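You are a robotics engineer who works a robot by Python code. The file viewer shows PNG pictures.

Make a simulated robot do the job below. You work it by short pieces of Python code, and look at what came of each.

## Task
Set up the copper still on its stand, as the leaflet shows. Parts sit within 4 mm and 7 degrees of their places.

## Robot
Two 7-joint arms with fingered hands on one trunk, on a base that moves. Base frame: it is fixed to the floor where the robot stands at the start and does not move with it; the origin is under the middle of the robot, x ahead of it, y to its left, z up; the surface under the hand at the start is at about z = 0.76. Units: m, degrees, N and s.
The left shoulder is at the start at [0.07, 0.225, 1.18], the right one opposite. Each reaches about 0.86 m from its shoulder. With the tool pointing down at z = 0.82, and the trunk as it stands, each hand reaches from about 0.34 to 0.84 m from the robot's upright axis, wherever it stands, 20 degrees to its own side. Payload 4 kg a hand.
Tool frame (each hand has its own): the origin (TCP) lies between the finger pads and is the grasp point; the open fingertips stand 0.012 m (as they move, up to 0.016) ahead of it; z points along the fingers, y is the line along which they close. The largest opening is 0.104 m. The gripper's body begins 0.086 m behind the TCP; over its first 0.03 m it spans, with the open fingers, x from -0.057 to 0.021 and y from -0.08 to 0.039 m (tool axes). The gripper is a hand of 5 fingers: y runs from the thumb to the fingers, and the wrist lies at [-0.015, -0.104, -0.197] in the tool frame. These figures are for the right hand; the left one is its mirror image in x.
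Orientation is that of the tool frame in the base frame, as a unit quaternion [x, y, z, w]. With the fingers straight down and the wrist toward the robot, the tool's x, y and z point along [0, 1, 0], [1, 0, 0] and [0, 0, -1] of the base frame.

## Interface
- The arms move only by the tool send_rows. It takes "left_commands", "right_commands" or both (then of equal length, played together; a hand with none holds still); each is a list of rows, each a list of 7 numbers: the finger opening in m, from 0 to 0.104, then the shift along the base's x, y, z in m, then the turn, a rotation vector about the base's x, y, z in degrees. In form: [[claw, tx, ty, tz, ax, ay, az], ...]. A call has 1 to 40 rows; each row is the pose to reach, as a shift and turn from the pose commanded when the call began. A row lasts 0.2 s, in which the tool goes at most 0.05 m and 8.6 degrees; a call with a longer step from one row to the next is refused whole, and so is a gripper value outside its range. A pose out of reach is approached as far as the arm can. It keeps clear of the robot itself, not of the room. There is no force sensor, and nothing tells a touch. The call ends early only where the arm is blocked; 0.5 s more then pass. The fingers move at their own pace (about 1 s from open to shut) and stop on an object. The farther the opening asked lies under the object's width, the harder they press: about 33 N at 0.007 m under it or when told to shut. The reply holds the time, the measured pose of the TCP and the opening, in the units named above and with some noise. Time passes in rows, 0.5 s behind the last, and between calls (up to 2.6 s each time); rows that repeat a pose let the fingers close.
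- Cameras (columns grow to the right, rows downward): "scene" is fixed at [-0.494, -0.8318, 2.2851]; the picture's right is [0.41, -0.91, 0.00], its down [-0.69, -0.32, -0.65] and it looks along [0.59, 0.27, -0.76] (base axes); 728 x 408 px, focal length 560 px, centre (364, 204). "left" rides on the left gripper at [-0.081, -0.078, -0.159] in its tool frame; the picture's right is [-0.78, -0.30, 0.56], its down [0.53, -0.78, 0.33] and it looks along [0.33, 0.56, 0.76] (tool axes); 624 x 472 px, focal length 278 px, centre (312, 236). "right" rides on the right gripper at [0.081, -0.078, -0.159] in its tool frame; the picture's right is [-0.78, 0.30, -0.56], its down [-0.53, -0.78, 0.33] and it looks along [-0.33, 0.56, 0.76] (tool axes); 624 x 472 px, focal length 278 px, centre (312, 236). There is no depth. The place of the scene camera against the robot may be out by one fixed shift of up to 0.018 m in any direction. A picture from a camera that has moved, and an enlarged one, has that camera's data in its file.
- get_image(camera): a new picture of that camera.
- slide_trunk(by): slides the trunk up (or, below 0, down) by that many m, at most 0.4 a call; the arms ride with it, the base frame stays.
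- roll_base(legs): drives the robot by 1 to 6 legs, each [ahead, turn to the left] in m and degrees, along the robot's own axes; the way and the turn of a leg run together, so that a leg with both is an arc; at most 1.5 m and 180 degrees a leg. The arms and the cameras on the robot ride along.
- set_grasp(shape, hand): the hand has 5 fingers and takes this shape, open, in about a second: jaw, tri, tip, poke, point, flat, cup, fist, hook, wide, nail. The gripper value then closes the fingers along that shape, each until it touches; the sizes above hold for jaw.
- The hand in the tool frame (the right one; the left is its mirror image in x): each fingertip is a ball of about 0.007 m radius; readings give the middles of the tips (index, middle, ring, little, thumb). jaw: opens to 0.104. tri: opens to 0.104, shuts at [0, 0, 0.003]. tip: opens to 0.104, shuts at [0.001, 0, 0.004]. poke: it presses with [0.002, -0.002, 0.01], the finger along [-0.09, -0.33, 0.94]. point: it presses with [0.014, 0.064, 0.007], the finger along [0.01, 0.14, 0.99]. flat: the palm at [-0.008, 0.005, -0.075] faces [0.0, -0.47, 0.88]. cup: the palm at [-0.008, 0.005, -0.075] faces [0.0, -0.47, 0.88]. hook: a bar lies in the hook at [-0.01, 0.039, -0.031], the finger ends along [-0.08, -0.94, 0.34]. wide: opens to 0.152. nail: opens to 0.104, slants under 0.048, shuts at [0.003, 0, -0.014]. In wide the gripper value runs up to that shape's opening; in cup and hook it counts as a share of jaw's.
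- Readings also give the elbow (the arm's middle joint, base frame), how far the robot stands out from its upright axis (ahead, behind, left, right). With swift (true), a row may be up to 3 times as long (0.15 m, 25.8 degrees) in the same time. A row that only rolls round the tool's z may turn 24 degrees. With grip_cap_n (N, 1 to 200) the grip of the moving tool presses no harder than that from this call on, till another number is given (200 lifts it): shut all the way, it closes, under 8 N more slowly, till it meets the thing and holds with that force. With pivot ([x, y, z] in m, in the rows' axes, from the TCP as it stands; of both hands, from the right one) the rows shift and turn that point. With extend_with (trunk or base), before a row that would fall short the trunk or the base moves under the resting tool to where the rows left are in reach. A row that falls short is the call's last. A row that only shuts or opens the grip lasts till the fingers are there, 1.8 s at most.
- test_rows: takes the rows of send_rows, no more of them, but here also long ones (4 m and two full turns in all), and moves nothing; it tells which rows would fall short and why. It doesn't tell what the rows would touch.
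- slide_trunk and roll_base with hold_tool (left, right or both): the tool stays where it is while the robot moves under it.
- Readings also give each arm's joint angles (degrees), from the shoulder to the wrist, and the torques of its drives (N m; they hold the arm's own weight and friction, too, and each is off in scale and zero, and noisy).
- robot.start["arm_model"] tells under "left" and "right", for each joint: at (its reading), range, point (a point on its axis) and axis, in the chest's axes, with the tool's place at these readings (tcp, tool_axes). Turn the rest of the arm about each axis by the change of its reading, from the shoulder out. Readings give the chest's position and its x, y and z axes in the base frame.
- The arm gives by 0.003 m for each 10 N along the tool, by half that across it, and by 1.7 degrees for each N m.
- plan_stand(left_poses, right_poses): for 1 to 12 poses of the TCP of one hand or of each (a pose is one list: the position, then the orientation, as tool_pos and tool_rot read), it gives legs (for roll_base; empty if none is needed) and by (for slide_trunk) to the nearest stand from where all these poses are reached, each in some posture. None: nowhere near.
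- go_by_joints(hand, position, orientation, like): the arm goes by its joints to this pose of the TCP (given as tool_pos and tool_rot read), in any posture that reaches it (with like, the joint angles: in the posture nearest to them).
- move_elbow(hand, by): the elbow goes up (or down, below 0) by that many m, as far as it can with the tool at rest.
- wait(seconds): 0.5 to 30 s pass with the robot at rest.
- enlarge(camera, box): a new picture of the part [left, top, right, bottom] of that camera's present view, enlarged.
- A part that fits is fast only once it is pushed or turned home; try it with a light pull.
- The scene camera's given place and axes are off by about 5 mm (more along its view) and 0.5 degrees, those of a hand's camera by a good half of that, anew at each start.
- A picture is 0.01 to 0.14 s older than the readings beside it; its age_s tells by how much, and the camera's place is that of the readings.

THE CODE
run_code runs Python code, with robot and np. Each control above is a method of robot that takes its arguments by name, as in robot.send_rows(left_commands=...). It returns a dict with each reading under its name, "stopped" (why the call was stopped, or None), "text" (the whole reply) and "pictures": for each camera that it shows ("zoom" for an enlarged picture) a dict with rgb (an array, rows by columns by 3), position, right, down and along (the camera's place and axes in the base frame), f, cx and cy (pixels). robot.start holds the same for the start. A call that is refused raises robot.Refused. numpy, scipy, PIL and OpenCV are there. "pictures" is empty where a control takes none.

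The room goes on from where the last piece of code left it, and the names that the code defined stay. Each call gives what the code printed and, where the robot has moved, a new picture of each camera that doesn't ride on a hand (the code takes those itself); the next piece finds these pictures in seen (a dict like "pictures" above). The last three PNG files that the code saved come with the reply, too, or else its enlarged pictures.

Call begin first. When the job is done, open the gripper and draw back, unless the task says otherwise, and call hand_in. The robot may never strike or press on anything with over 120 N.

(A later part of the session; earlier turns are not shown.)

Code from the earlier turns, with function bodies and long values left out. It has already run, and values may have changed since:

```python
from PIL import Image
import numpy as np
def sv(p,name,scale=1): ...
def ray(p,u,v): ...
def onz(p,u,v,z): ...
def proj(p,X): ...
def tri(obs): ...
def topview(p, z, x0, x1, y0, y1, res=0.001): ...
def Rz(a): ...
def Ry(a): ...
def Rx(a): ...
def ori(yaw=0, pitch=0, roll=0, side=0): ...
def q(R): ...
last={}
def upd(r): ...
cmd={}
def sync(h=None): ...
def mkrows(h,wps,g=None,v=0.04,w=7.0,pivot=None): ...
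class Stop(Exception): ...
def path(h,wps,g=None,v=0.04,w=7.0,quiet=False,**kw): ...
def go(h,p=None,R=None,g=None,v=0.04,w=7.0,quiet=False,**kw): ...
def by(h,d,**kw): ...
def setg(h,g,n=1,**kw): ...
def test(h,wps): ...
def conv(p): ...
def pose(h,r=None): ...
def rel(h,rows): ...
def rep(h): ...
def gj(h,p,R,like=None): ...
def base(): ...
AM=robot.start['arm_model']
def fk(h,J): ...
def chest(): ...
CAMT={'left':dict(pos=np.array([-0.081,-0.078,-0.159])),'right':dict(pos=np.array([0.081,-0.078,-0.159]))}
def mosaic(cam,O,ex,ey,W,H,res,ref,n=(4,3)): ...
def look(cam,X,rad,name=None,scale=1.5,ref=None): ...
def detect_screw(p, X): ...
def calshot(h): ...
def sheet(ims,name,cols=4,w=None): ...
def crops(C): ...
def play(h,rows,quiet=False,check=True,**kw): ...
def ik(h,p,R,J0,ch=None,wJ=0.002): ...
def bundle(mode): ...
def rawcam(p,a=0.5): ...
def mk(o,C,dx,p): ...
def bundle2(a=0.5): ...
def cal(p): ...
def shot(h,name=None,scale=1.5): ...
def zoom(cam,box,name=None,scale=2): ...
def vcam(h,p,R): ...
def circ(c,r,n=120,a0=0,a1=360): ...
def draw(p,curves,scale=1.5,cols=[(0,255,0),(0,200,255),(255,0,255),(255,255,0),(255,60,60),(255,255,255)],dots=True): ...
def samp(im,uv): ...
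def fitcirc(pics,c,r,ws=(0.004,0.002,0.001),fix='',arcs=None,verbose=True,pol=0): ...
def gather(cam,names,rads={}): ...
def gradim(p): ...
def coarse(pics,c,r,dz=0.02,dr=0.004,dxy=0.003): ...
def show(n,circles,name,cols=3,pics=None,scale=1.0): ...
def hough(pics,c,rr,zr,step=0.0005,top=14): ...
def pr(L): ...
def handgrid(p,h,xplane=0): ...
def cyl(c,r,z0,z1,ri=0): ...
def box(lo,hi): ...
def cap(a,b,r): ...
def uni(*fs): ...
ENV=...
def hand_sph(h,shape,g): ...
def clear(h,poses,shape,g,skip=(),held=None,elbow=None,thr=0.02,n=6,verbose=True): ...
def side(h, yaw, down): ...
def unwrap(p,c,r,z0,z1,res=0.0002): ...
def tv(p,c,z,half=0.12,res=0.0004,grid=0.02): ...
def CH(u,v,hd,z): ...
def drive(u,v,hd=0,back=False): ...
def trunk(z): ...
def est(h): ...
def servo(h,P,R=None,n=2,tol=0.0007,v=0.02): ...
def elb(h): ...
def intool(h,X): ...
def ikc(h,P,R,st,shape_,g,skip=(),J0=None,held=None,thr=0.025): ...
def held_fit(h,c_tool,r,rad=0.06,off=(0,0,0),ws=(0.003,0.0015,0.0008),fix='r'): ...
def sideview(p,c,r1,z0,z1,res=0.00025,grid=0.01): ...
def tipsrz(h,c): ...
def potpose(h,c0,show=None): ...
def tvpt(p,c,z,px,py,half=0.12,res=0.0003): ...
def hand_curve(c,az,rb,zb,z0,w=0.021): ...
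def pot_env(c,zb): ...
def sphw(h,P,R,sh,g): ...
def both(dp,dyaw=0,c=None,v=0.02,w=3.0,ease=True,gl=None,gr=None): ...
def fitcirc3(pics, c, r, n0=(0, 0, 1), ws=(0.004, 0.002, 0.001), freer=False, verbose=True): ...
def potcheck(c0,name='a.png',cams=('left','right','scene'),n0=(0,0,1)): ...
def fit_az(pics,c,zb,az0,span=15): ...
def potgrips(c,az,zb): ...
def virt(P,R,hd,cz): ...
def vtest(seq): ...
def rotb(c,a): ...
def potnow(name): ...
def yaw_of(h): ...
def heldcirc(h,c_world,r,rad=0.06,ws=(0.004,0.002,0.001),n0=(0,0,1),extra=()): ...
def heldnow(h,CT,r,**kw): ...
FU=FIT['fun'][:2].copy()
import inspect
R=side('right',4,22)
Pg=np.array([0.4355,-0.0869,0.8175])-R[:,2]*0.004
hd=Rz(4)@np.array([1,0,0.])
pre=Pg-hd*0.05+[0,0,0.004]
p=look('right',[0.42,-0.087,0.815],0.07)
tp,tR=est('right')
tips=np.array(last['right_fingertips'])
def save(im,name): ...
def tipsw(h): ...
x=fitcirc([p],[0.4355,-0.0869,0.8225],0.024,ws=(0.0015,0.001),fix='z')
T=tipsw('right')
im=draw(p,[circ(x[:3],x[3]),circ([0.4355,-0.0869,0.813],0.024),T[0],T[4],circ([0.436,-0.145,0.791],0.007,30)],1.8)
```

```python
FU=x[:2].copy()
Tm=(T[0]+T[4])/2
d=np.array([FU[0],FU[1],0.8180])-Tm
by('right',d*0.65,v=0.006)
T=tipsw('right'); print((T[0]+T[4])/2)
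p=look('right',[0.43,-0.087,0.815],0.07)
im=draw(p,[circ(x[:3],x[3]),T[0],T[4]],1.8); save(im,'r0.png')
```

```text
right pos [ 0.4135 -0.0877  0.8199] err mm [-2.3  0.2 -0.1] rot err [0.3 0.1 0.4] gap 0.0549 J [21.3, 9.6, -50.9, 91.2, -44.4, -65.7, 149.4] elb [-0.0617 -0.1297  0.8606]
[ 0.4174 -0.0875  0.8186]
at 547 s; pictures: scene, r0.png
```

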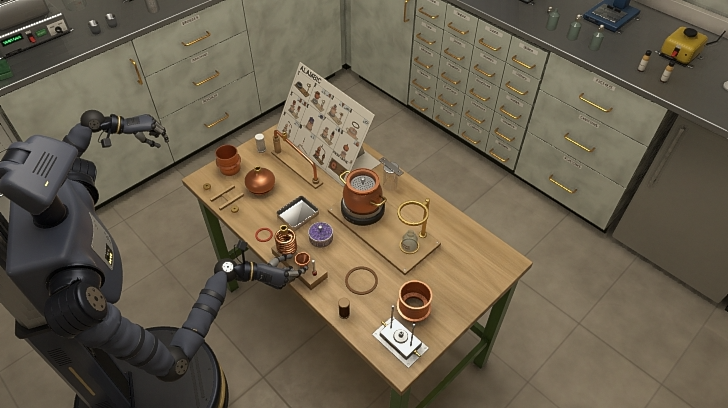

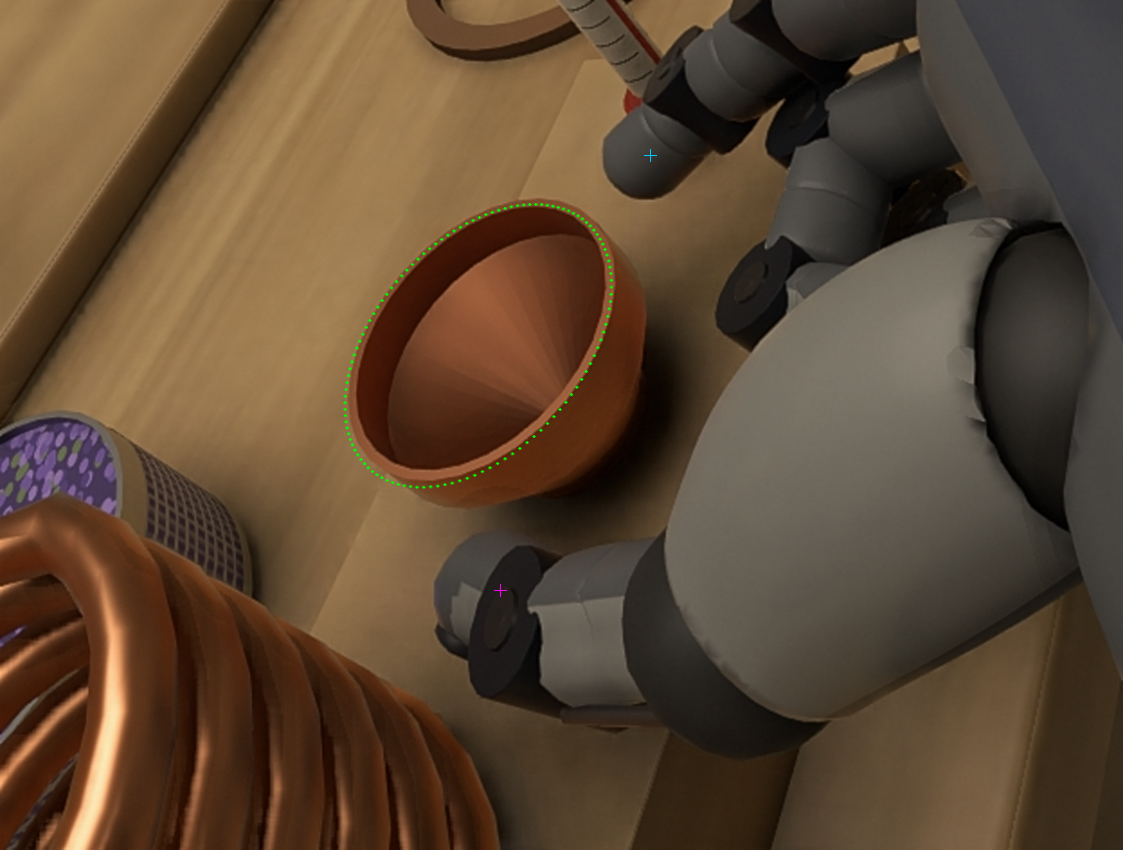

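```python
x=fitcirc([p],[0.4355,-0.0869,0.8225],0.024,ws=(0.0015,0.001),fix='zr')
Tm=(T[0]+T[4])/2
d=np.array([x[0]+0.0005,x[1],0.8182])-Tm
by('right',d,v=0.005)
upd(robot.wait(seconds=0.5))
T=tipsw('right'); print((T[0]+T[4])/2)
p=look('right',[0.43,-0.087,0.815],0.07)
x=fitcirc([p],x[:3],0.024,ws=(0.0015,0.001),fix='zr')
im=draw(p,[circ(x[:3],x[3]),T[0],T[4]],1.8); save(im,'r0.png')
```

```text
circle [ 0.4353 -0.0873  0.8225] r 0.0240 med|e| 0.15 inl 1.00
right pos [ 0.4353 -0.0898  0.8202] err mm [ 1.1 -2.1  0.6] rot err [0.2 0.1 0.3] gap 0.0549 J [24.0, 7.9, -51.1, 86.9, -43.8, -64.7, 150.2] elb [-0.0419 -0.1259  0.8647]
[ 0.4376 -0.0885  0.8183]
circle [ 0.4349 -0.0877  0.8225] r 0.0240 med|e| 0.20 inl 0.76
at 548 s; pictures: scene, r0.png
```

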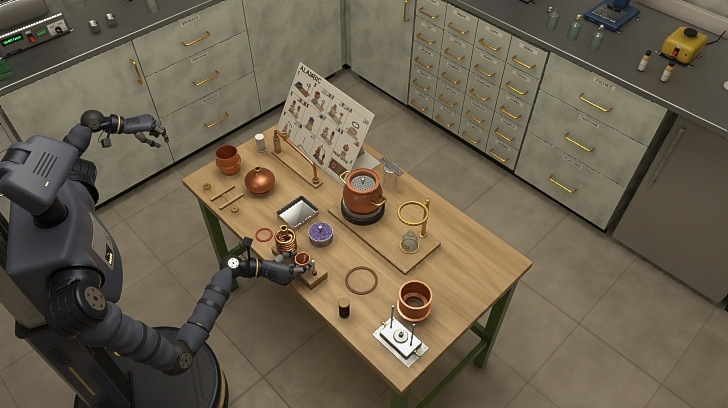

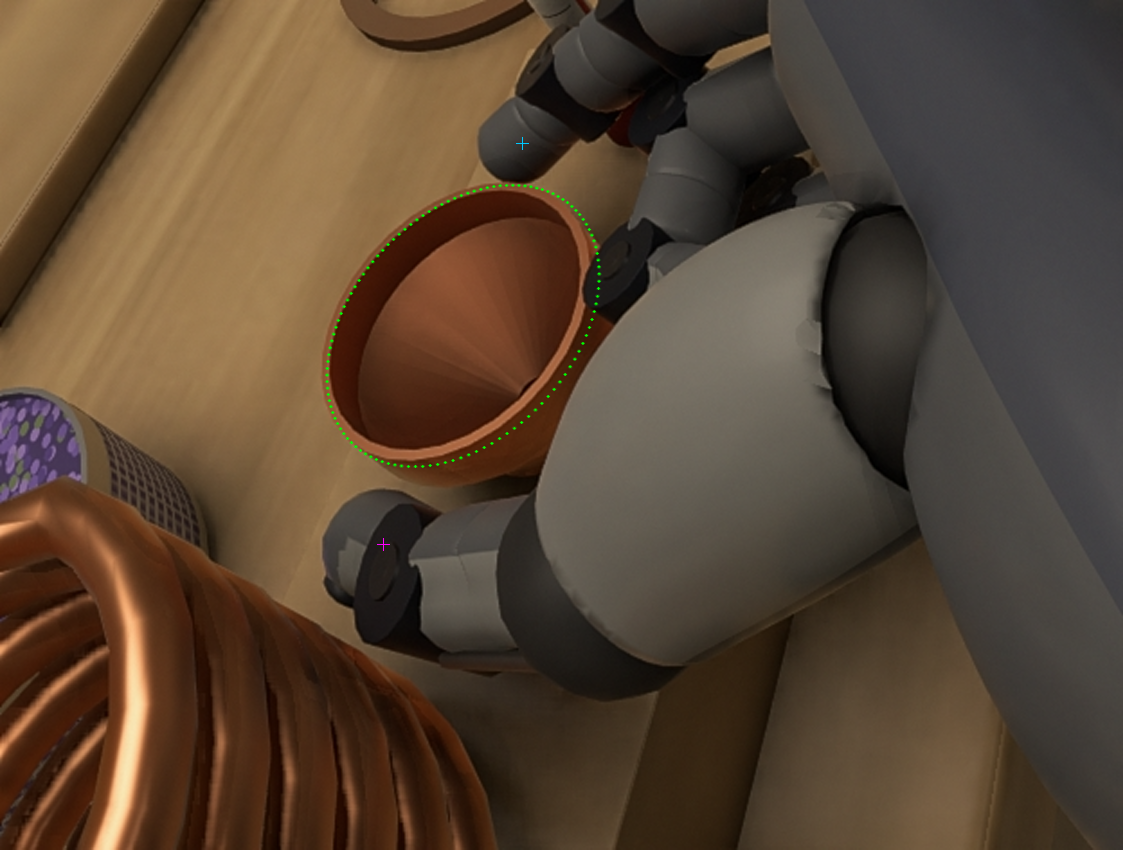

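```python
by('right',[-0.0035,0.0003,0],v=0.002)
upd(robot.wait(seconds=0.5))
T=tipsw('right'); print((T[0]+T[4])/2)
p=look('right',[0.43,-0.087,0.815],0.07)
x3,cv_=fitcirc3([p],[0.4353,-0.087,0.8225],0.024,ws=(0.0015,0.001))
im=draw(p,[cv_,T[0],T[4]],1.8); save(im,'r0.png')
```

```text
right pos [ 0.4284 -0.0874  0.8189] err mm [-2.3  0.  -0.7] rot err [0.2 0.1 0.3] gap 0.0549 J [23.3, 8.2, -51.1, 88.0, -44.0, -65.0, 149.9] elb [-0.0479 -0.1249  0.8634]
[ 0.4318 -0.0864  0.8174]
circle3 [ 0.4386 -0.0893  0.8185] tilt deg [-0.6 -1.6] r 0.0240 med 0.13 inl 0.94
at 550 s; pictures: scene, r0.png
```

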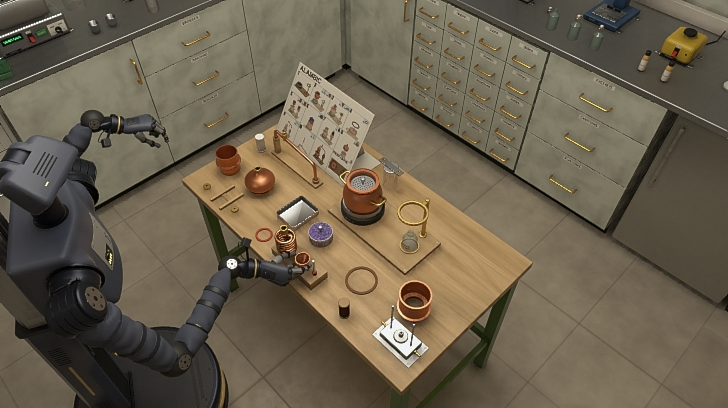

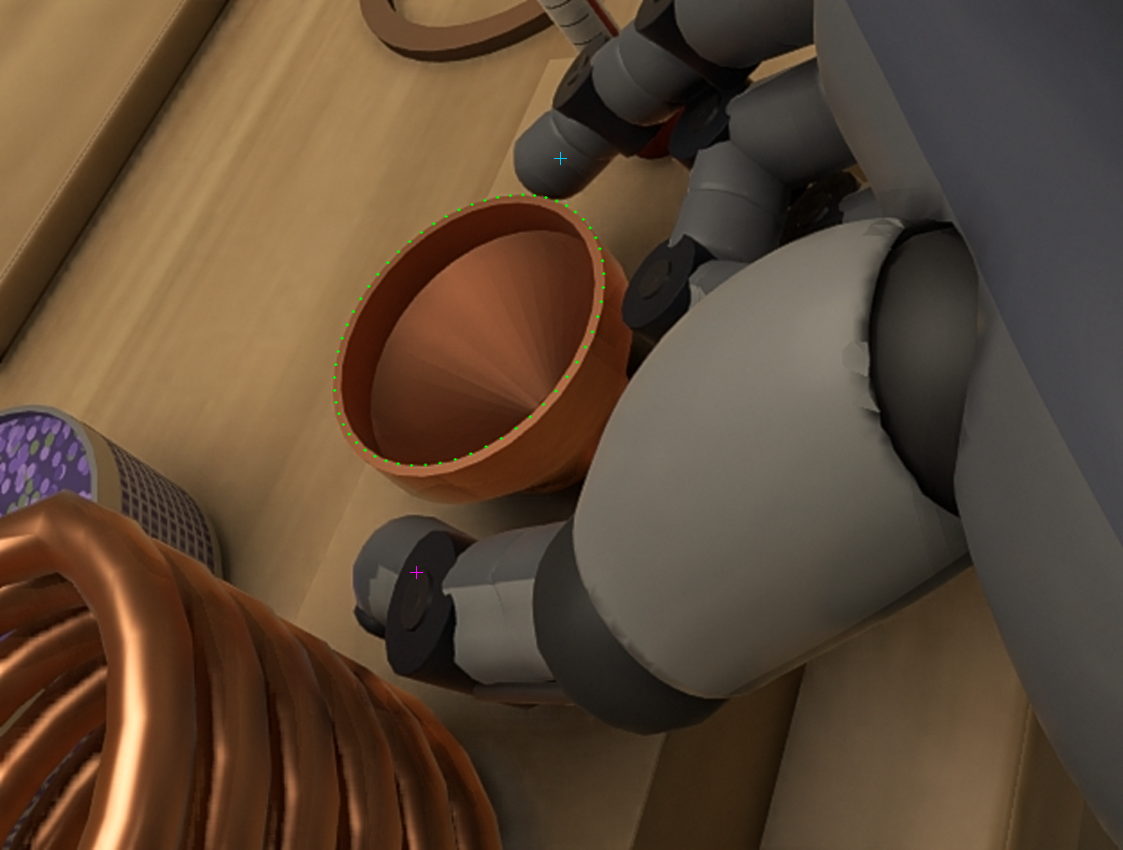

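```python
def tipsp(h,p):
    o,C=rawcam(p['raw']); tR=C@CAMT[h]['R'].T; tp=o-tR@CAMT[h]['p']
    return tp+np.array(last[h+'_fingertips'])@tR.T,tp,tR
def funchk():
    p=look('right',[0.43,-0.087,0.815],0.07); T,tp,tR=tipsp('right',p)
    x=fitcirc([p],[0.4353,-0.087,0.8225],0.024,ws=(0.002,0.001),fix='zr')
    print('tips mid',(T[0]+T[4])/2,'diff mm',np.round(((T[0]+T[4])/2-x[:3])*1000,1))
    save(draw(p,[circ(x[:3],x[3]),T[0],T[4]],1.8),'r0.png'); return x,T
x,T=funchk()
by('right',[0.0012,-0.0003,0.0004],v=0.0006)
upd(robot.wait(seconds=0.5))
x,T=funchk()
```

```text
circle [ 0.4344 -0.0864  0.8225] r 0.0240 med|e| 0.21 inl 1.00
tips mid [ 0.4318 -0.0864  0.8174] diff mm [-2.6  0.  -5.1]
right pos [ 0.4303 -0.0872  0.82  ] err mm [-1.6  0.6  0. ] rot err [0.2 0.1 0.3] gap 0.0549 J [23.4, 8.2, -51.1, 87.8, -43.9, -64.9, 150.0] elb [-0.0495 -0.1269  0.8631]
circle [ 0.4355 -0.0862  0.8225] r 0.0240 med|e| 0.13 inl 1.00
tips mid [ 0.433  -0.0863  0.8182] diff mm [-2.5 -0.2 -4.3]
at 551 s; pictures: scene, r0.png
```

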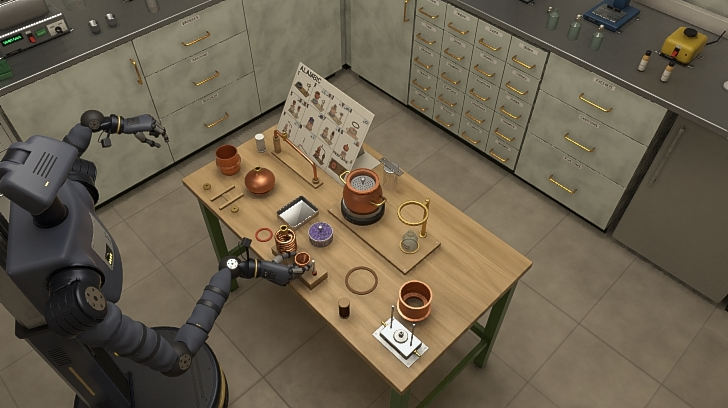

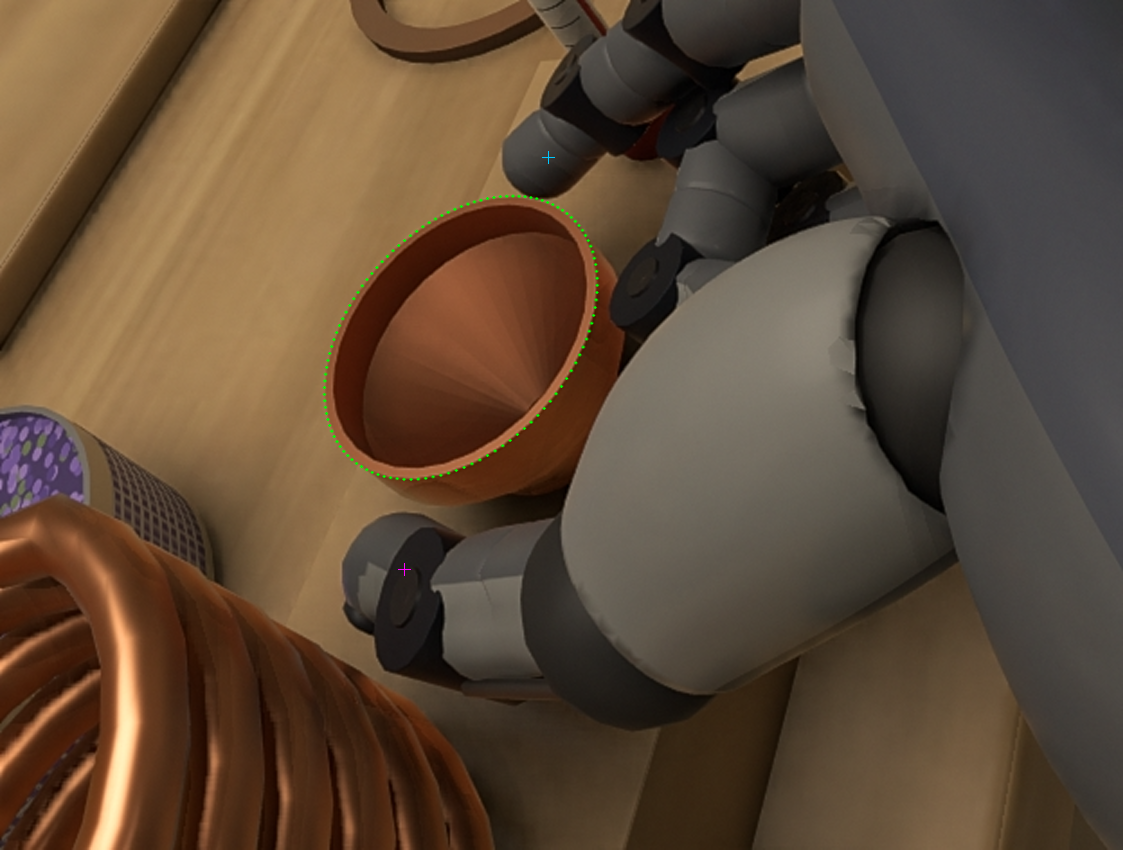

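```python
by('right',[0.0015,0,0.0],v=0.0005)
upd(robot.wait(seconds=0.5))
x,T=funchk()
setg('right',0.030,n=3,grip_cap_n=6)
upd(robot.wait(seconds=0.5))
print(last['right_finger_gap'],last['right_fingertips'][0],last['right_fingertips'][4])
x,T=funchk()
```

```text
right pos [ 0.431  -0.0879  0.8195] err mm [-2.4 -0.1 -0.5] rot err [0.2 0.1 0.3] gap 0.0549 J [23.6, 8.0, -51.0, 87.4, -43.9, -64.7, 150.0] elb [-0.0455 -0.1236  0.8658]
circle [ 0.4355 -0.0873  0.8225] r 0.0240 med|e| 0.13 inl 0.99
tips mid [ 0.4346 -0.0873  0.8181] diff mm [-0.9 -0.1 -4.4]
right pos [ 0.4308 -0.0879  0.8195] err mm [-2.6 -0.2 -0.5] rot err [0.2 0.1 0.3] gap 0.0418 J [23.6, 8.0, -51.0, 87.4, -43.9, -64.7, 150.0] elb [-0.0455 -0.1236  0.8658]
0.0411 [0.0006, 0.028, 0.0044] [0.0008, -0.0287, 0.0029]
circle [ 0.4353 -0.0869  0.8225] r 0.0240 med|e| 0.14 inl 0.96
tips mid [ 0.4351 -0.0876  0.819 ] diff mm [-0.1 -0.7 -3.5]
at 554 s; pictures: scene, r0.png
```

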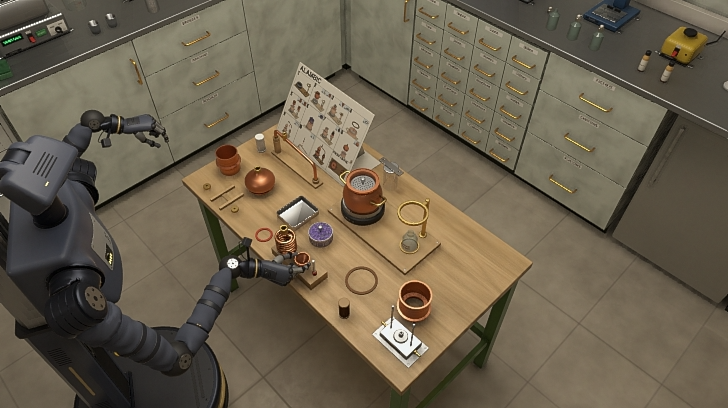

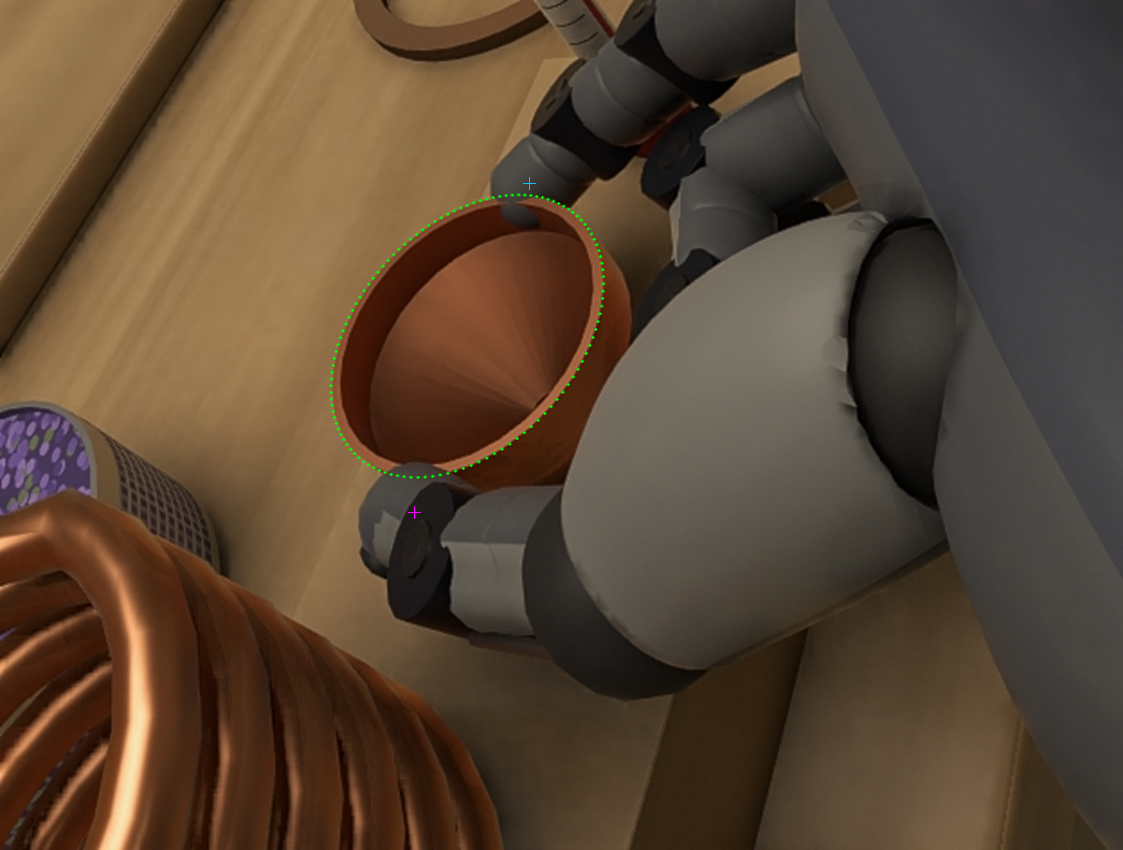

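```python
tp,tR=est('right'); CTF0=tR.T@(x[:3]-tp); print(CTF0)
by('right',[0,0,0.02],v=0.003)
xx,ct,nt,im1=heldnow('right',CTF0,0.024,ws=(0.002,0.001))
by('right',[0,0,0.03],v=0.004)
xx,ct,nt,im2=heldnow('right',CTF0,0.024,ws=(0.002,0.001))
print(last['right_finger_gap'])
sheet([im1,im2],'r0.png',2)
z=look('scene',[0.435,-0.087,0.83],0.08,'s0.png')
```

```text
[ 0.004  -0.001   0.0025]
right pos [ 0.4299 -0.088   0.8405] err mm [-3.4 -0.3  0.5] rot err [0.2 0.1 0.3] gap 0.0411 J [24.0, 8.1, -50.0, 90.8, -42.1, -66.6, 146.5] elb [-0.0453 -0.1292  0.8635]
circle3 [ 0.4444 -0.0929  0.8325] tilt deg [-3.8  1.1] r 0.0240 med 0.18 inl 0.84
  in tool c [-0.0027  0.0054  0.016 ] n [ 0.8994 -0.0244 -0.4365]
right pos [ 0.4316 -0.0885  0.8702] err mm [-1.8 -0.7  0.2] rot err [0.2 0.1 0.3] gap 0.0411 J [25.4, 8.1, -49.2, 94.5, -39.6, -69.4, 142.5] elb [-0.0379 -0.1292  0.8691]
circle3 [ 0.4466 -0.0926  0.8615] tilt deg [-3.1  2.9] r 0.0240 med 0.15 inl 0.93
  in tool c [-0.0027  0.0054  0.0161] n [ 0.9048 -0.0533 -0.4225]
0.0411
at 558 s; pictures: scene, r0.png, s0.png
```

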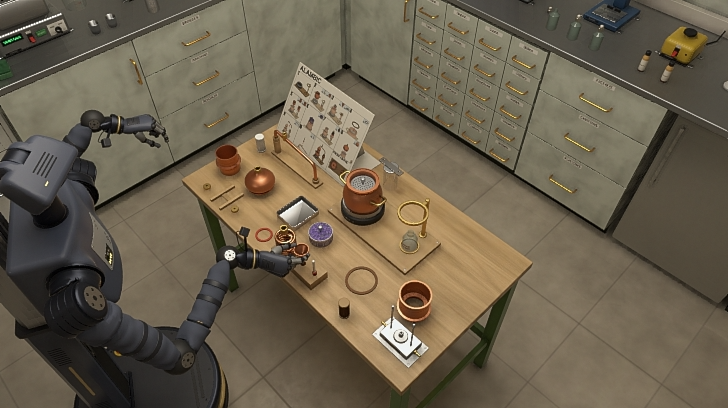

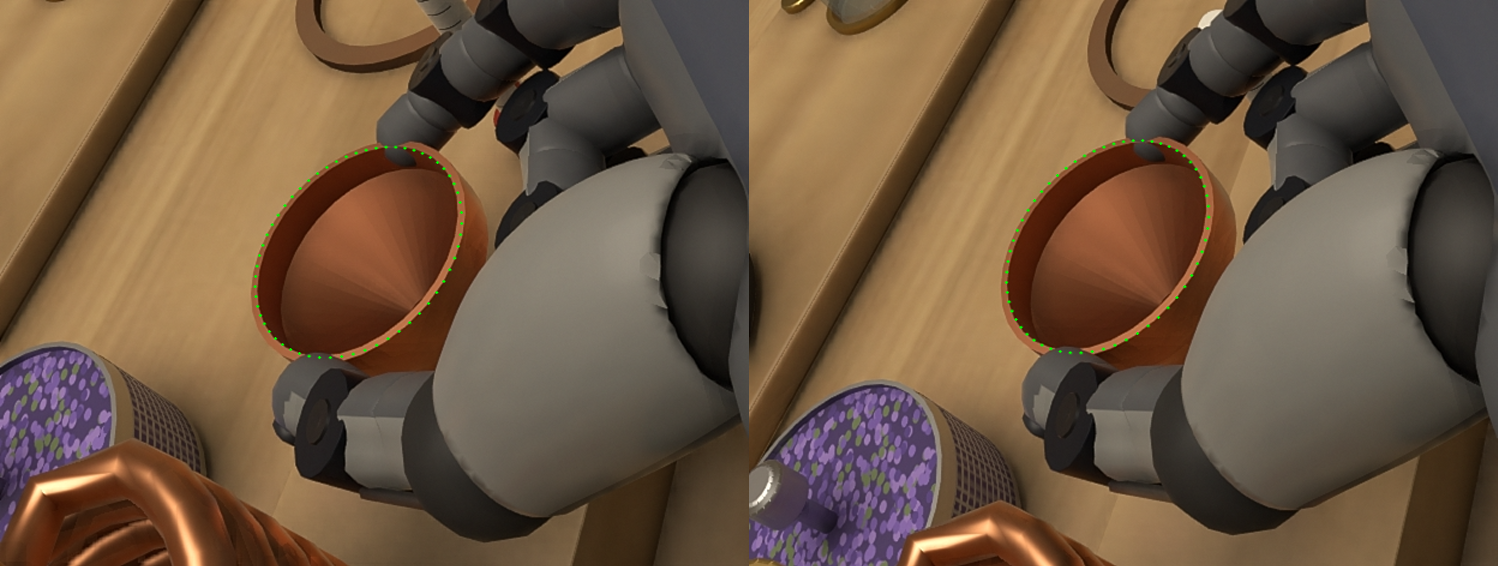

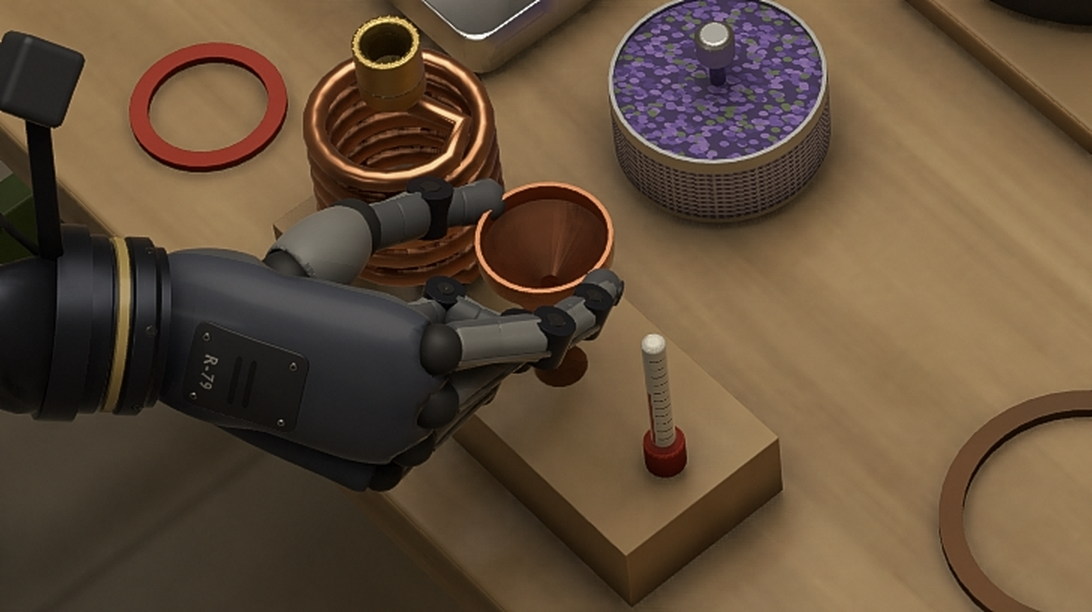

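```python
go('right',[0.42,-0.088,0.93],v=0.01)
Rr=side('right',4,22)
print(ik('right',[0.42,-0.088,1.05],Rr,last['right_joint angles']))
print(cmd['left'])
def camlook(h,C,X,roll=0):
    # tool pose that puts camera at C looking at X with the tool y roughly up
    a=np.array(X,float)-C; a/=np.linalg.norm(a)
    at=CAMT[h]['R'][:,2]
    return a,at
print(CAMT['left'])
for yaw in (-40,-60):
    Rl=ori(yaw,56)
    c=vcam('left',np.array([0.36,0.15,1.0]),Rl); print(c['position'],c['along'],proj(c,[0.42,-0.088,0.98]),ik('left',[0.36,0.15,1.0],Rl,last['left_joint angles']))
```

```text
right pos [ 0.4187 -0.0864  0.9301] err mm [-1.3  1.6  0.1] rot err [0.2 0.1 0.3] gap 0.0411 J [27.6, 8.5, -47.8, 104.3, -35.0, -77.3, 134.4] elb [-0.0305 -0.1391  0.8744]
(array([ 38.9346,   3.9669, -42.9058, 111.1782, -27.219 , -90.4979, 121.511 ]), np.float64(0.002163973604698038), np.float64(0.001172203168791729))
(array([0.342 , 0.528 , 0.9745]), array([[ 0.4085,  0.8267,  0.3868],
       [ 0.9127, -0.3709, -0.1712],
       [ 0.0019,  0.423 , -0.9061]]))
{'pos': array([-0.081, -0.078, -0.159]), 'p': array([-0.0808, -0.0781, -0.1585]), 'R': array([[-0.7761,  0.535 ,  0.3338],
       [-0.2962, -0.7766,  0.556 ],
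       [ 0.5567,  0.3326,  0.7612]])}
[0.1783 0.202  1.0237] [ 0.9368 -0.3477  0.038 ] [471.7745 186.3446] (array([-11.9501,  -8.4914,   8.0003, 142.    ,  39.5197, -44.6288, -35.4147]), np.float64(8.159702377268273), np.float64(1.6552703571108507))
[0.207  0.261  1.0237] [ 0.7614 -0.6472  0.038 ] [411.8924 219.5174] (array([ -6.0219,   8.5194,  14.4596, 135.8537,  67.7481, -52.9613, -37.885 ]), np.float64(0.007548847373313839), np.float64(0.0013392396069508768))
at 560 s; pictures: scene
```

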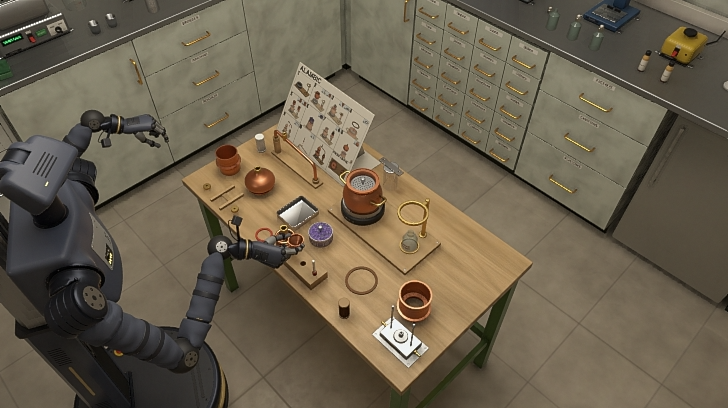

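```python
print(AM['right']['range'],AM['left']['range'])
trunk(1.27)
Rl=ori(-65,56); Pl=np.array([0.42,0.10,1.02])
print(ik('left',Pl,Rl,last['left_joint angles']))
go('left',Pl,Rl,v=0.04,w=6)
print(cmd['right'][0])
pl=look('left',cmd['right'][0]+[0,0,-0.02],0.06,'l0.png')
```

```text
[[-66.0, 170.0], [-23.0, 147.0], [-147.0, 147.0], [2.0, 144.0], [-164.0, 164.0], [-115.0, 115.0], [-172.0, 172.0]] [[-66.0, 170.0], [-23.0, 147.0], [-147.0, 147.0], [2.0, 144.0], [-164.0, 164.0], [-115.0, 115.0], [-172.0, 172.0]]
trunk [-0.1358  0.1945  1.2714] None
(array([  2.1904,  -0.0579,  13.4196, 110.6622,  77.0767, -56.1834, -64.4468]), np.float64(0.007368412954499895), np.float64(0.0022140733033580275))
left pos [0.4189 0.0977 1.0211] err mm [-1.1 -2.3  1.1] rot err [ 0.1 -0.1 -0. ] gap 0.0173 J [-0.1, 17.4, 0.0, 111.3, 85.7, -37.4, -60.1] elb [0.0772 0.4518 0.9569]
[ 0.4185 -0.0873  1.0402]
at 565 s; pictures: scene, l0.png
```

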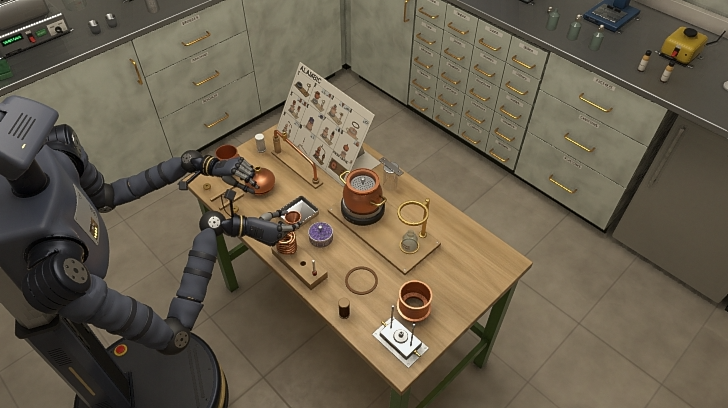

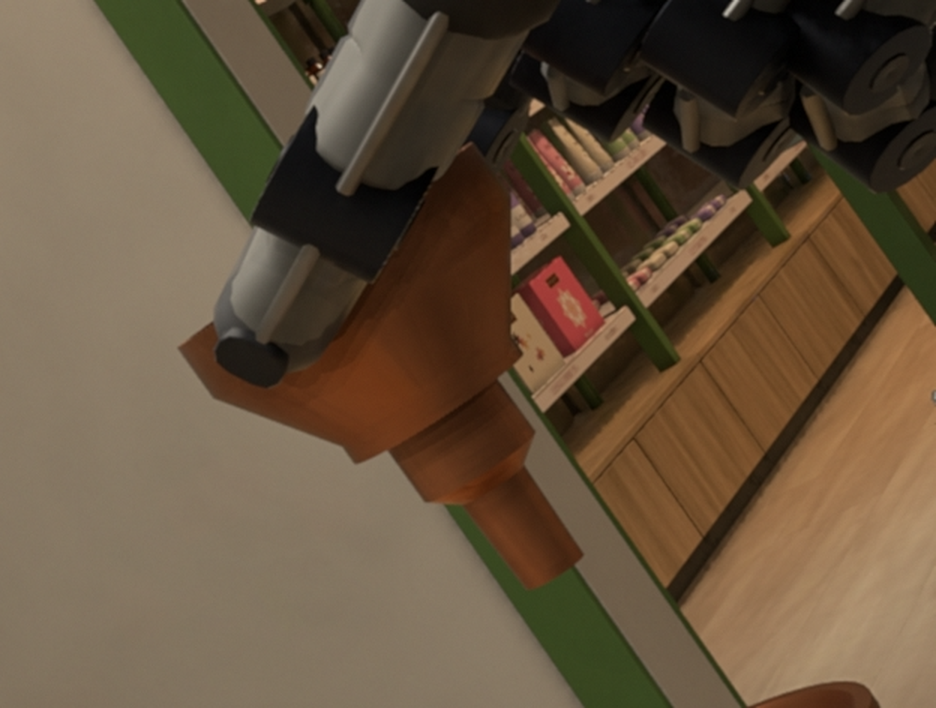

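```python
tp,tR=est('right'); cF=tp+tR@CTF0; print(cF)
im=sideview(pl,cF,0.04,cF[2]-0.07,cF[2]+0.015,res=0.0001,grid=0.005); save(im,'l1.png')
pr_=look('right',cF,0.05)
def fit2(p,c,rs,ws=(0.001,0.0007)):
    out=[]
    for r in rs:
        x3,cv_=fitcirc3([p],c,r,ws=ws); out.append((x3,cv_))
    return out
o=fit2(pr_,cF,(0.024,0.022))
save(draw(pr_,[o[0][1],o[1][1],circ(cF,0.024,40)],1.8),'r0.png')
```

```text
[ 0.4228 -0.0857  1.0437]
elev 4.7376909183543106
circle3 [ 0.4239 -0.0862  1.0423] tilt deg [0.5 0.8] r 0.0240 med 0.05 inl 0.98
circle3 [ 0.4212 -0.0847  1.0451] tilt deg [0.6 0.6] r 0.0220 med 0.04 inl 1.00
at 565 s; pictures: l1.png, r0.png
```

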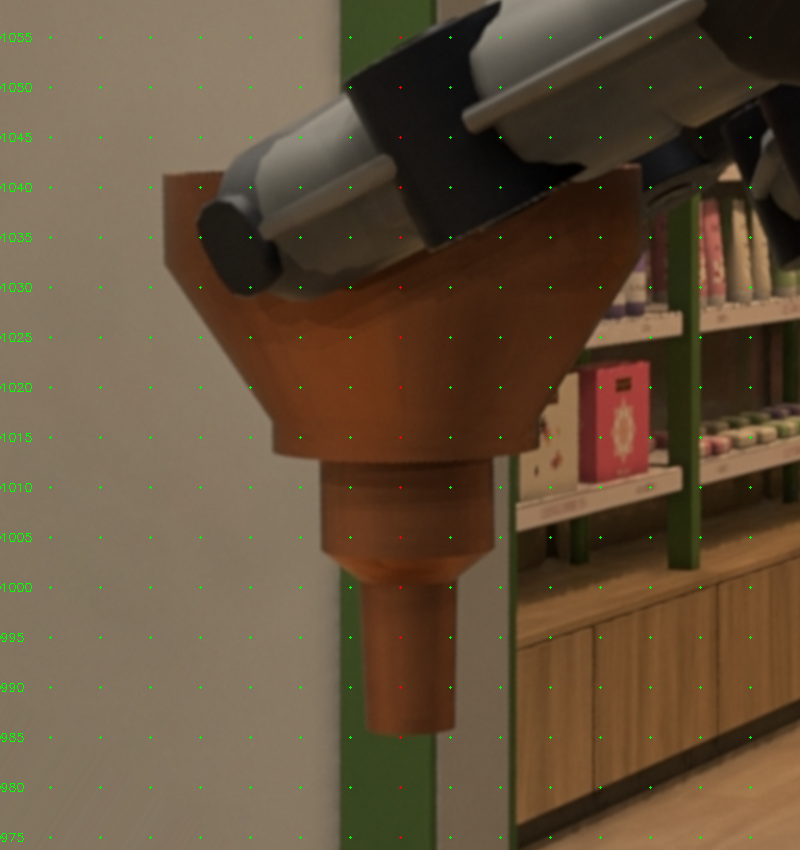

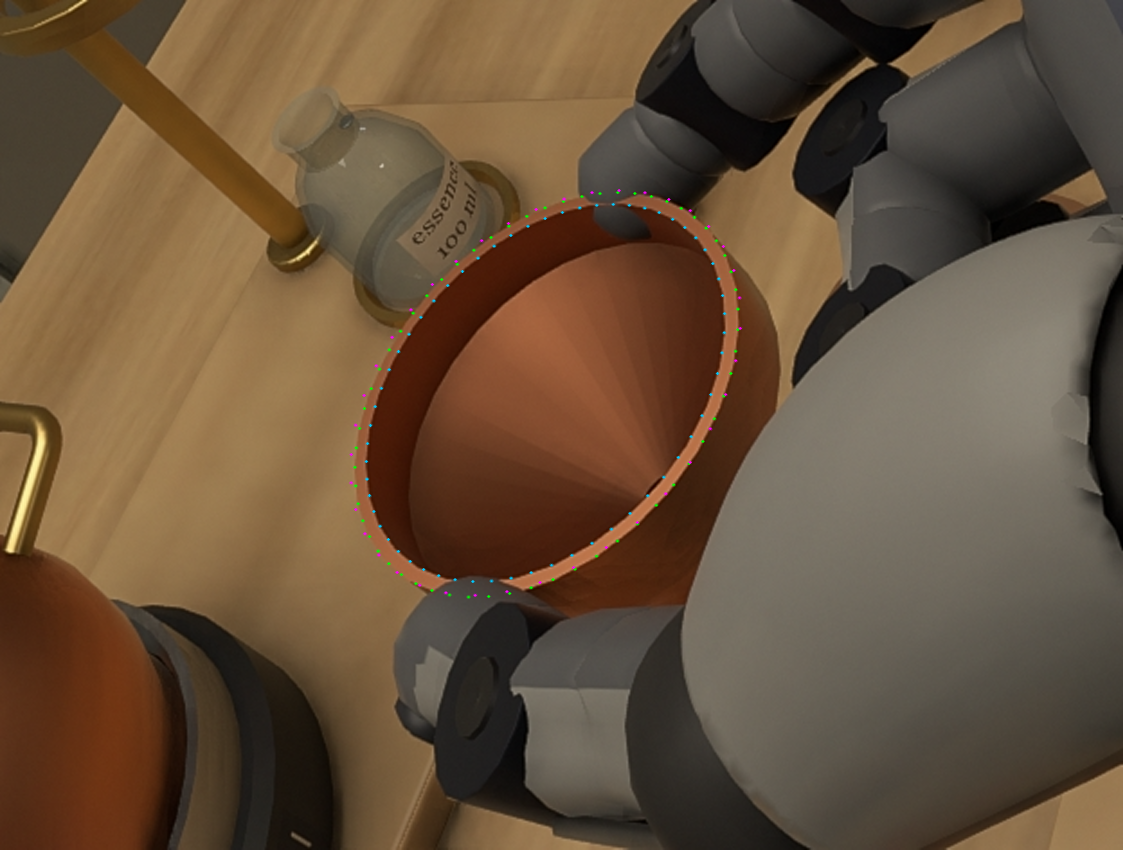

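```python
CTF=tR.T@(np.array([0.4232,-0.0858,1.0428])-tp); print(CTF)
del ENV['fun']
BO=np.array([0.7467,-0.2712])
heldF=np.array([[CTF[0]-0.005,0,0.004,0.024]])
for st in [(0.05,-0.15,5,1.25),(0.1,-0.15,5,1.25),(0.08,-0.15,0,1.22)]:
  for yaw in (10,25,40):
    Rr=side('right',yaw,22); P=np.r_[BO,0.909]-Rr@CTF
    print(st,yaw,end=' '); ikc('right',P,Rr,st,'tip',0.042,J0=last['right_joint angles'],skip=('bottle',))
trunk(1.31)
drive(0.08,-0.15,3)
rep('right');rep('left')
```

```text
[ 0.0034 -0.0009  0.0032]
(0.05, -0.15, 5, 1.25) 10   J [ 27.  12. -42.  80. -45. -74. 157.] e 0.0 0.0 elb [ 0.3054 -0.4075  0.9672] clear: ring 7mm @0.00 [  8  39 -47]
(0.05, -0.15, 5, 1.25) 25   J [ 24.  20. -41.  87. -37. -58. 152.] e 0.0 0.0 elb [ 0.2889 -0.4567  0.9692] clear: ring 7mm @0.00 [  8  39 -47]
(0.05, -0.15, 5, 1.25) 40   J [ 24.  28. -41.  88. -27. -41. 146.] e 0.0 0.0 elb [ 0.2843 -0.5016  0.9849] clear: ring 7mm @0.00 [  8  39 -47]
(0.1, -0.15, 5, 1.25) 10   J [ 20.  14. -43.  90. -47. -79. 156.] e 0.0 0.0 elb [ 0.3213 -0.4239  0.9524] clear: ring 7mm @0.00 [  8  39 -47]
(0.1, -0.15, 5, 1.25) 25   J [ 17.  23. -42.  97. -39. -63. 152.] e 0.0 0.0 elb [ 0.3058 -0.4754  0.9601] clear: ring 7mm @0.00 [  8  39 -47]
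(0.1, -0.15, 5, 1.25) 40   J [ 17.  32. -41.  99. -30. -46. 148.] e 0.0 0.0 elb [ 0.301  -0.5224  0.9802] clear: ring 7mm @0.00 [  8  39 -47]
(0.08, -0.15, 0, 1.22) 10   J [ 27.   9. -45.  86. -45. -77. 152.] e 0.0 0.0 elb [ 0.311  -0.4111  0.9338] clear: ring 7mm @0.00 [  8  39 -47]
(0.08, -0.15, 0, 1.22) 25   J [ 24.  18. -43.  93. -35. -62. 146.] e 0.0 0.0 elb [ 0.295  -0.4615  0.9361] clear: ring 7mm @0.00 [  8  39 -47]
(0.08, -0.15, 0, 1.22) 40   J [ 25.  27. -44.  95. -23. -46. 140.] e 0.0 0.0 elb [ 0.2914 -0.5111  0.9543] clear: ring 7mm @0.00 [  8  39 -47]
trunk [-0.1343  0.1941  1.3087] None
legs [[0.0, -33.445], [0.405, 0.0], [0.0, 60.545]] stopped None base [ 0.0723 -0.1327  3.5   ]
right pos [ 0.6948 -0.1221  1.0792] err mm [0. 0. 0.] rot err [0. 0. 0.] gap 0.0408 J [27.6, 8.4, -47.7, 104.4, -35.2, -77.4, 134.2] elb [ 0.326  -0.3731  1.0218]
left pos [0.6099 0.0426 1.0594] err mm [0. 0. 0.] rot err [0. 0. 0.] gap 0.0173 J [0.0, 17.2, 0.2, 111.2, 85.6, -37.7, -60.2] elb [0.1458 0.1971 0.992 ]
at 573 s; pictures: scene
```

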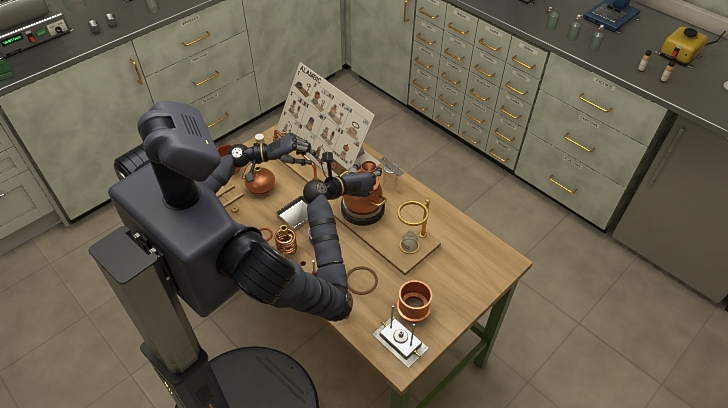

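```python
Rr=side('right',18,21)
hd=Rz(18)@np.array([1,0,0.])
Pov=np.r_[BO,0.9095]-Rr@CTF
Ppre=Pov-hd*0.09
go('right',Ppre+[0,0,0.14],Rr,v=0.025,w=4)
go('left',[0.55,0.0,1.06],ori(-48,50),v=0.03)
trunk(1.25)
clear('right',[cmd['right'],(Ppre,Rr),(Pov,Rr)],'tip',0.042,elbow=elb('right'))
clear('left',[cmd['left'],cmd['left']],'tip',0.02,elbow=elb('left'),thr=0.05)
go('right',Ppre,Rr,v=0.015)
servo('right',Ppre,Rr)
pr_=look('right',[0.73,-0.275,0.87],0.07,'r0.png')
pl=look('left',np.r_[BO,0.87],0.07,'l0.png')
```

```text
right pos [ 0.6584 -0.3008  1.0486] err mm [1.  0.4 1.1] rot err [-0.1  0.2  0.1] gap 0.0407 J [12.4, 26.3, -36.6, 118.4, -36.9, -78.6, 141.7] elb [ 0.2449 -0.481   1.0184]
left pos [ 0.5472 -0.0024  1.0607] err mm [-2.8 -2.4  0.7] rot err [-0.  -0.3  0. ] gap 0.0173 J [-3.5, 22.1, -3.6, 120.0, 82.7, -43.8, -52.4] elb [0.1246 0.2227 0.9996]
trunk [ 0.0736 -0.1316  1.2508] None
clear: ring 8mm @1.00 [  8  39 -47]
clear: free
right pos [ 0.6574 -0.3017  0.9048] err mm [-0.  -0.5 -2.7] rot err [ 0.1 -0.1 -0.1] gap 0.0407 J [8.3, 25.8, -40.0, 106.1, -45.2, -69.9, 155.2] elb [ 0.2248 -0.4798  0.9518]
servo err mm [ 0.1 -0.4  0.1] rot [ 0.1  0.1 -0.1]
at 581 s; pictures: scene, r0.png, l0.png
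```

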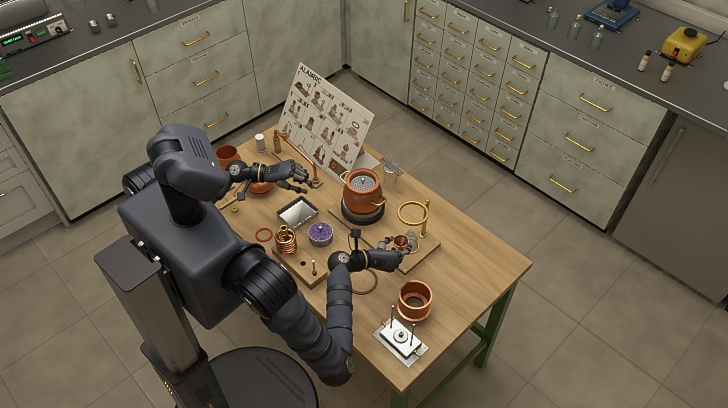

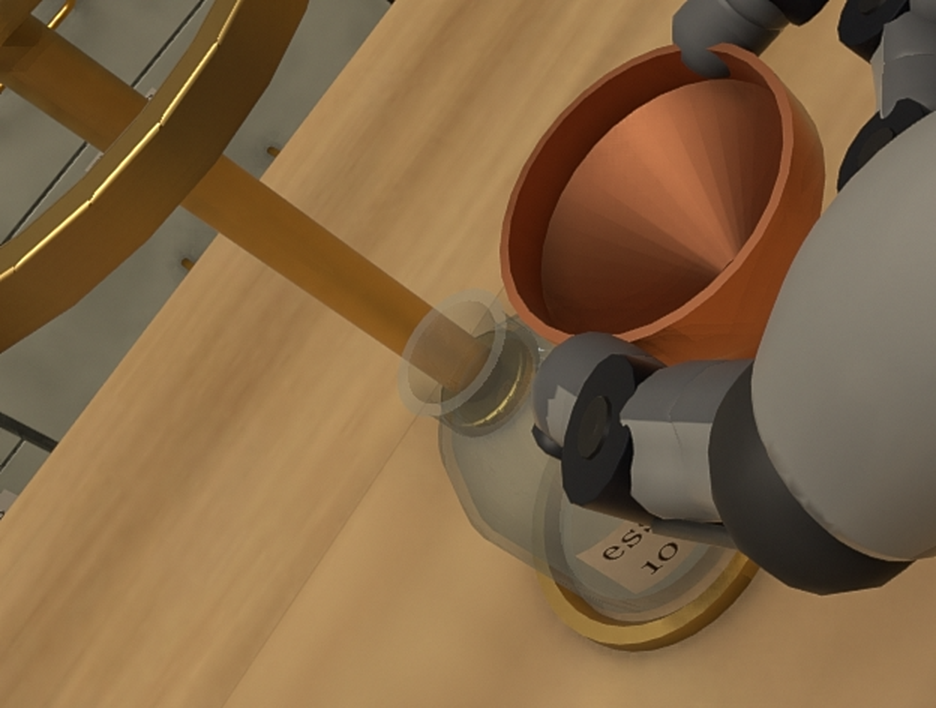

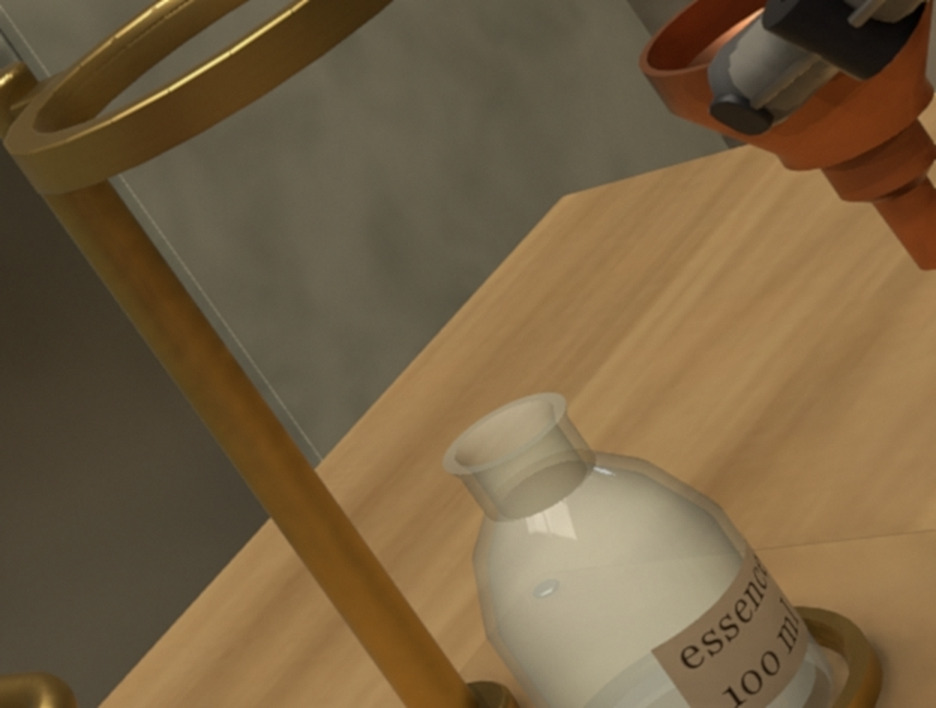

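```python
def pix(p,uv,z,scale=1.5): return onz(p,uv[0]/scale,uv[1]/scale,z)
a=np.array([(399+506)/2,(291+417)/2])/1.5; b=np.array([(444+567)/2,(392+474)/2])/1.5
try: print(tri([(pr_,*a),(pl,*b)]))
except Exception as e: print(e); print(tri([(pr_,a),(pl,b)]))
print(onz(pr_,*a,0.8485),onz(pl,*b,0.8485))
xb=fitcirc([pr_],np.r_[onz(pr_,*a,0.8485)[:2],0.8485],0.0135,ws=(0.001,0.0007),fix='z')
T,tp,tR=tipsp('right',pr_); cF=tp+tR@CTF
x3,cv_=fitcirc3([pr_],cF,0.024,ws=(0.001,0.0007)); print(cF)
save(draw(pr_,[circ(xb[:3],xb[3],40),cv_],1.5),'r0.png')
save(sideview(pl,np.r_[BO,0],0.05,0.83,0.96,res=0.00015,grid=0.005),'l0.png')
```

```text
(array([ 0.7452, -0.2698,  0.852 ]), [0.0004, 0.0004])
[ 0.7487 -0.27    0.8485] [ 0.7527 -0.2765  0.8485]
circle [ 0.7494 -0.2703  0.8485] r 0.0136 med|e| 0.06 inl 1.00
circle3 [ 0.6618 -0.2996  0.9095] tilt deg [ 1.2 -0.9] r 0.0240 med 0.10 inl 0.98
[ 0.6612 -0.2994  0.9096]
elev 16.268492301087537
at 581 s; pictures: r0.png, l0.png
```

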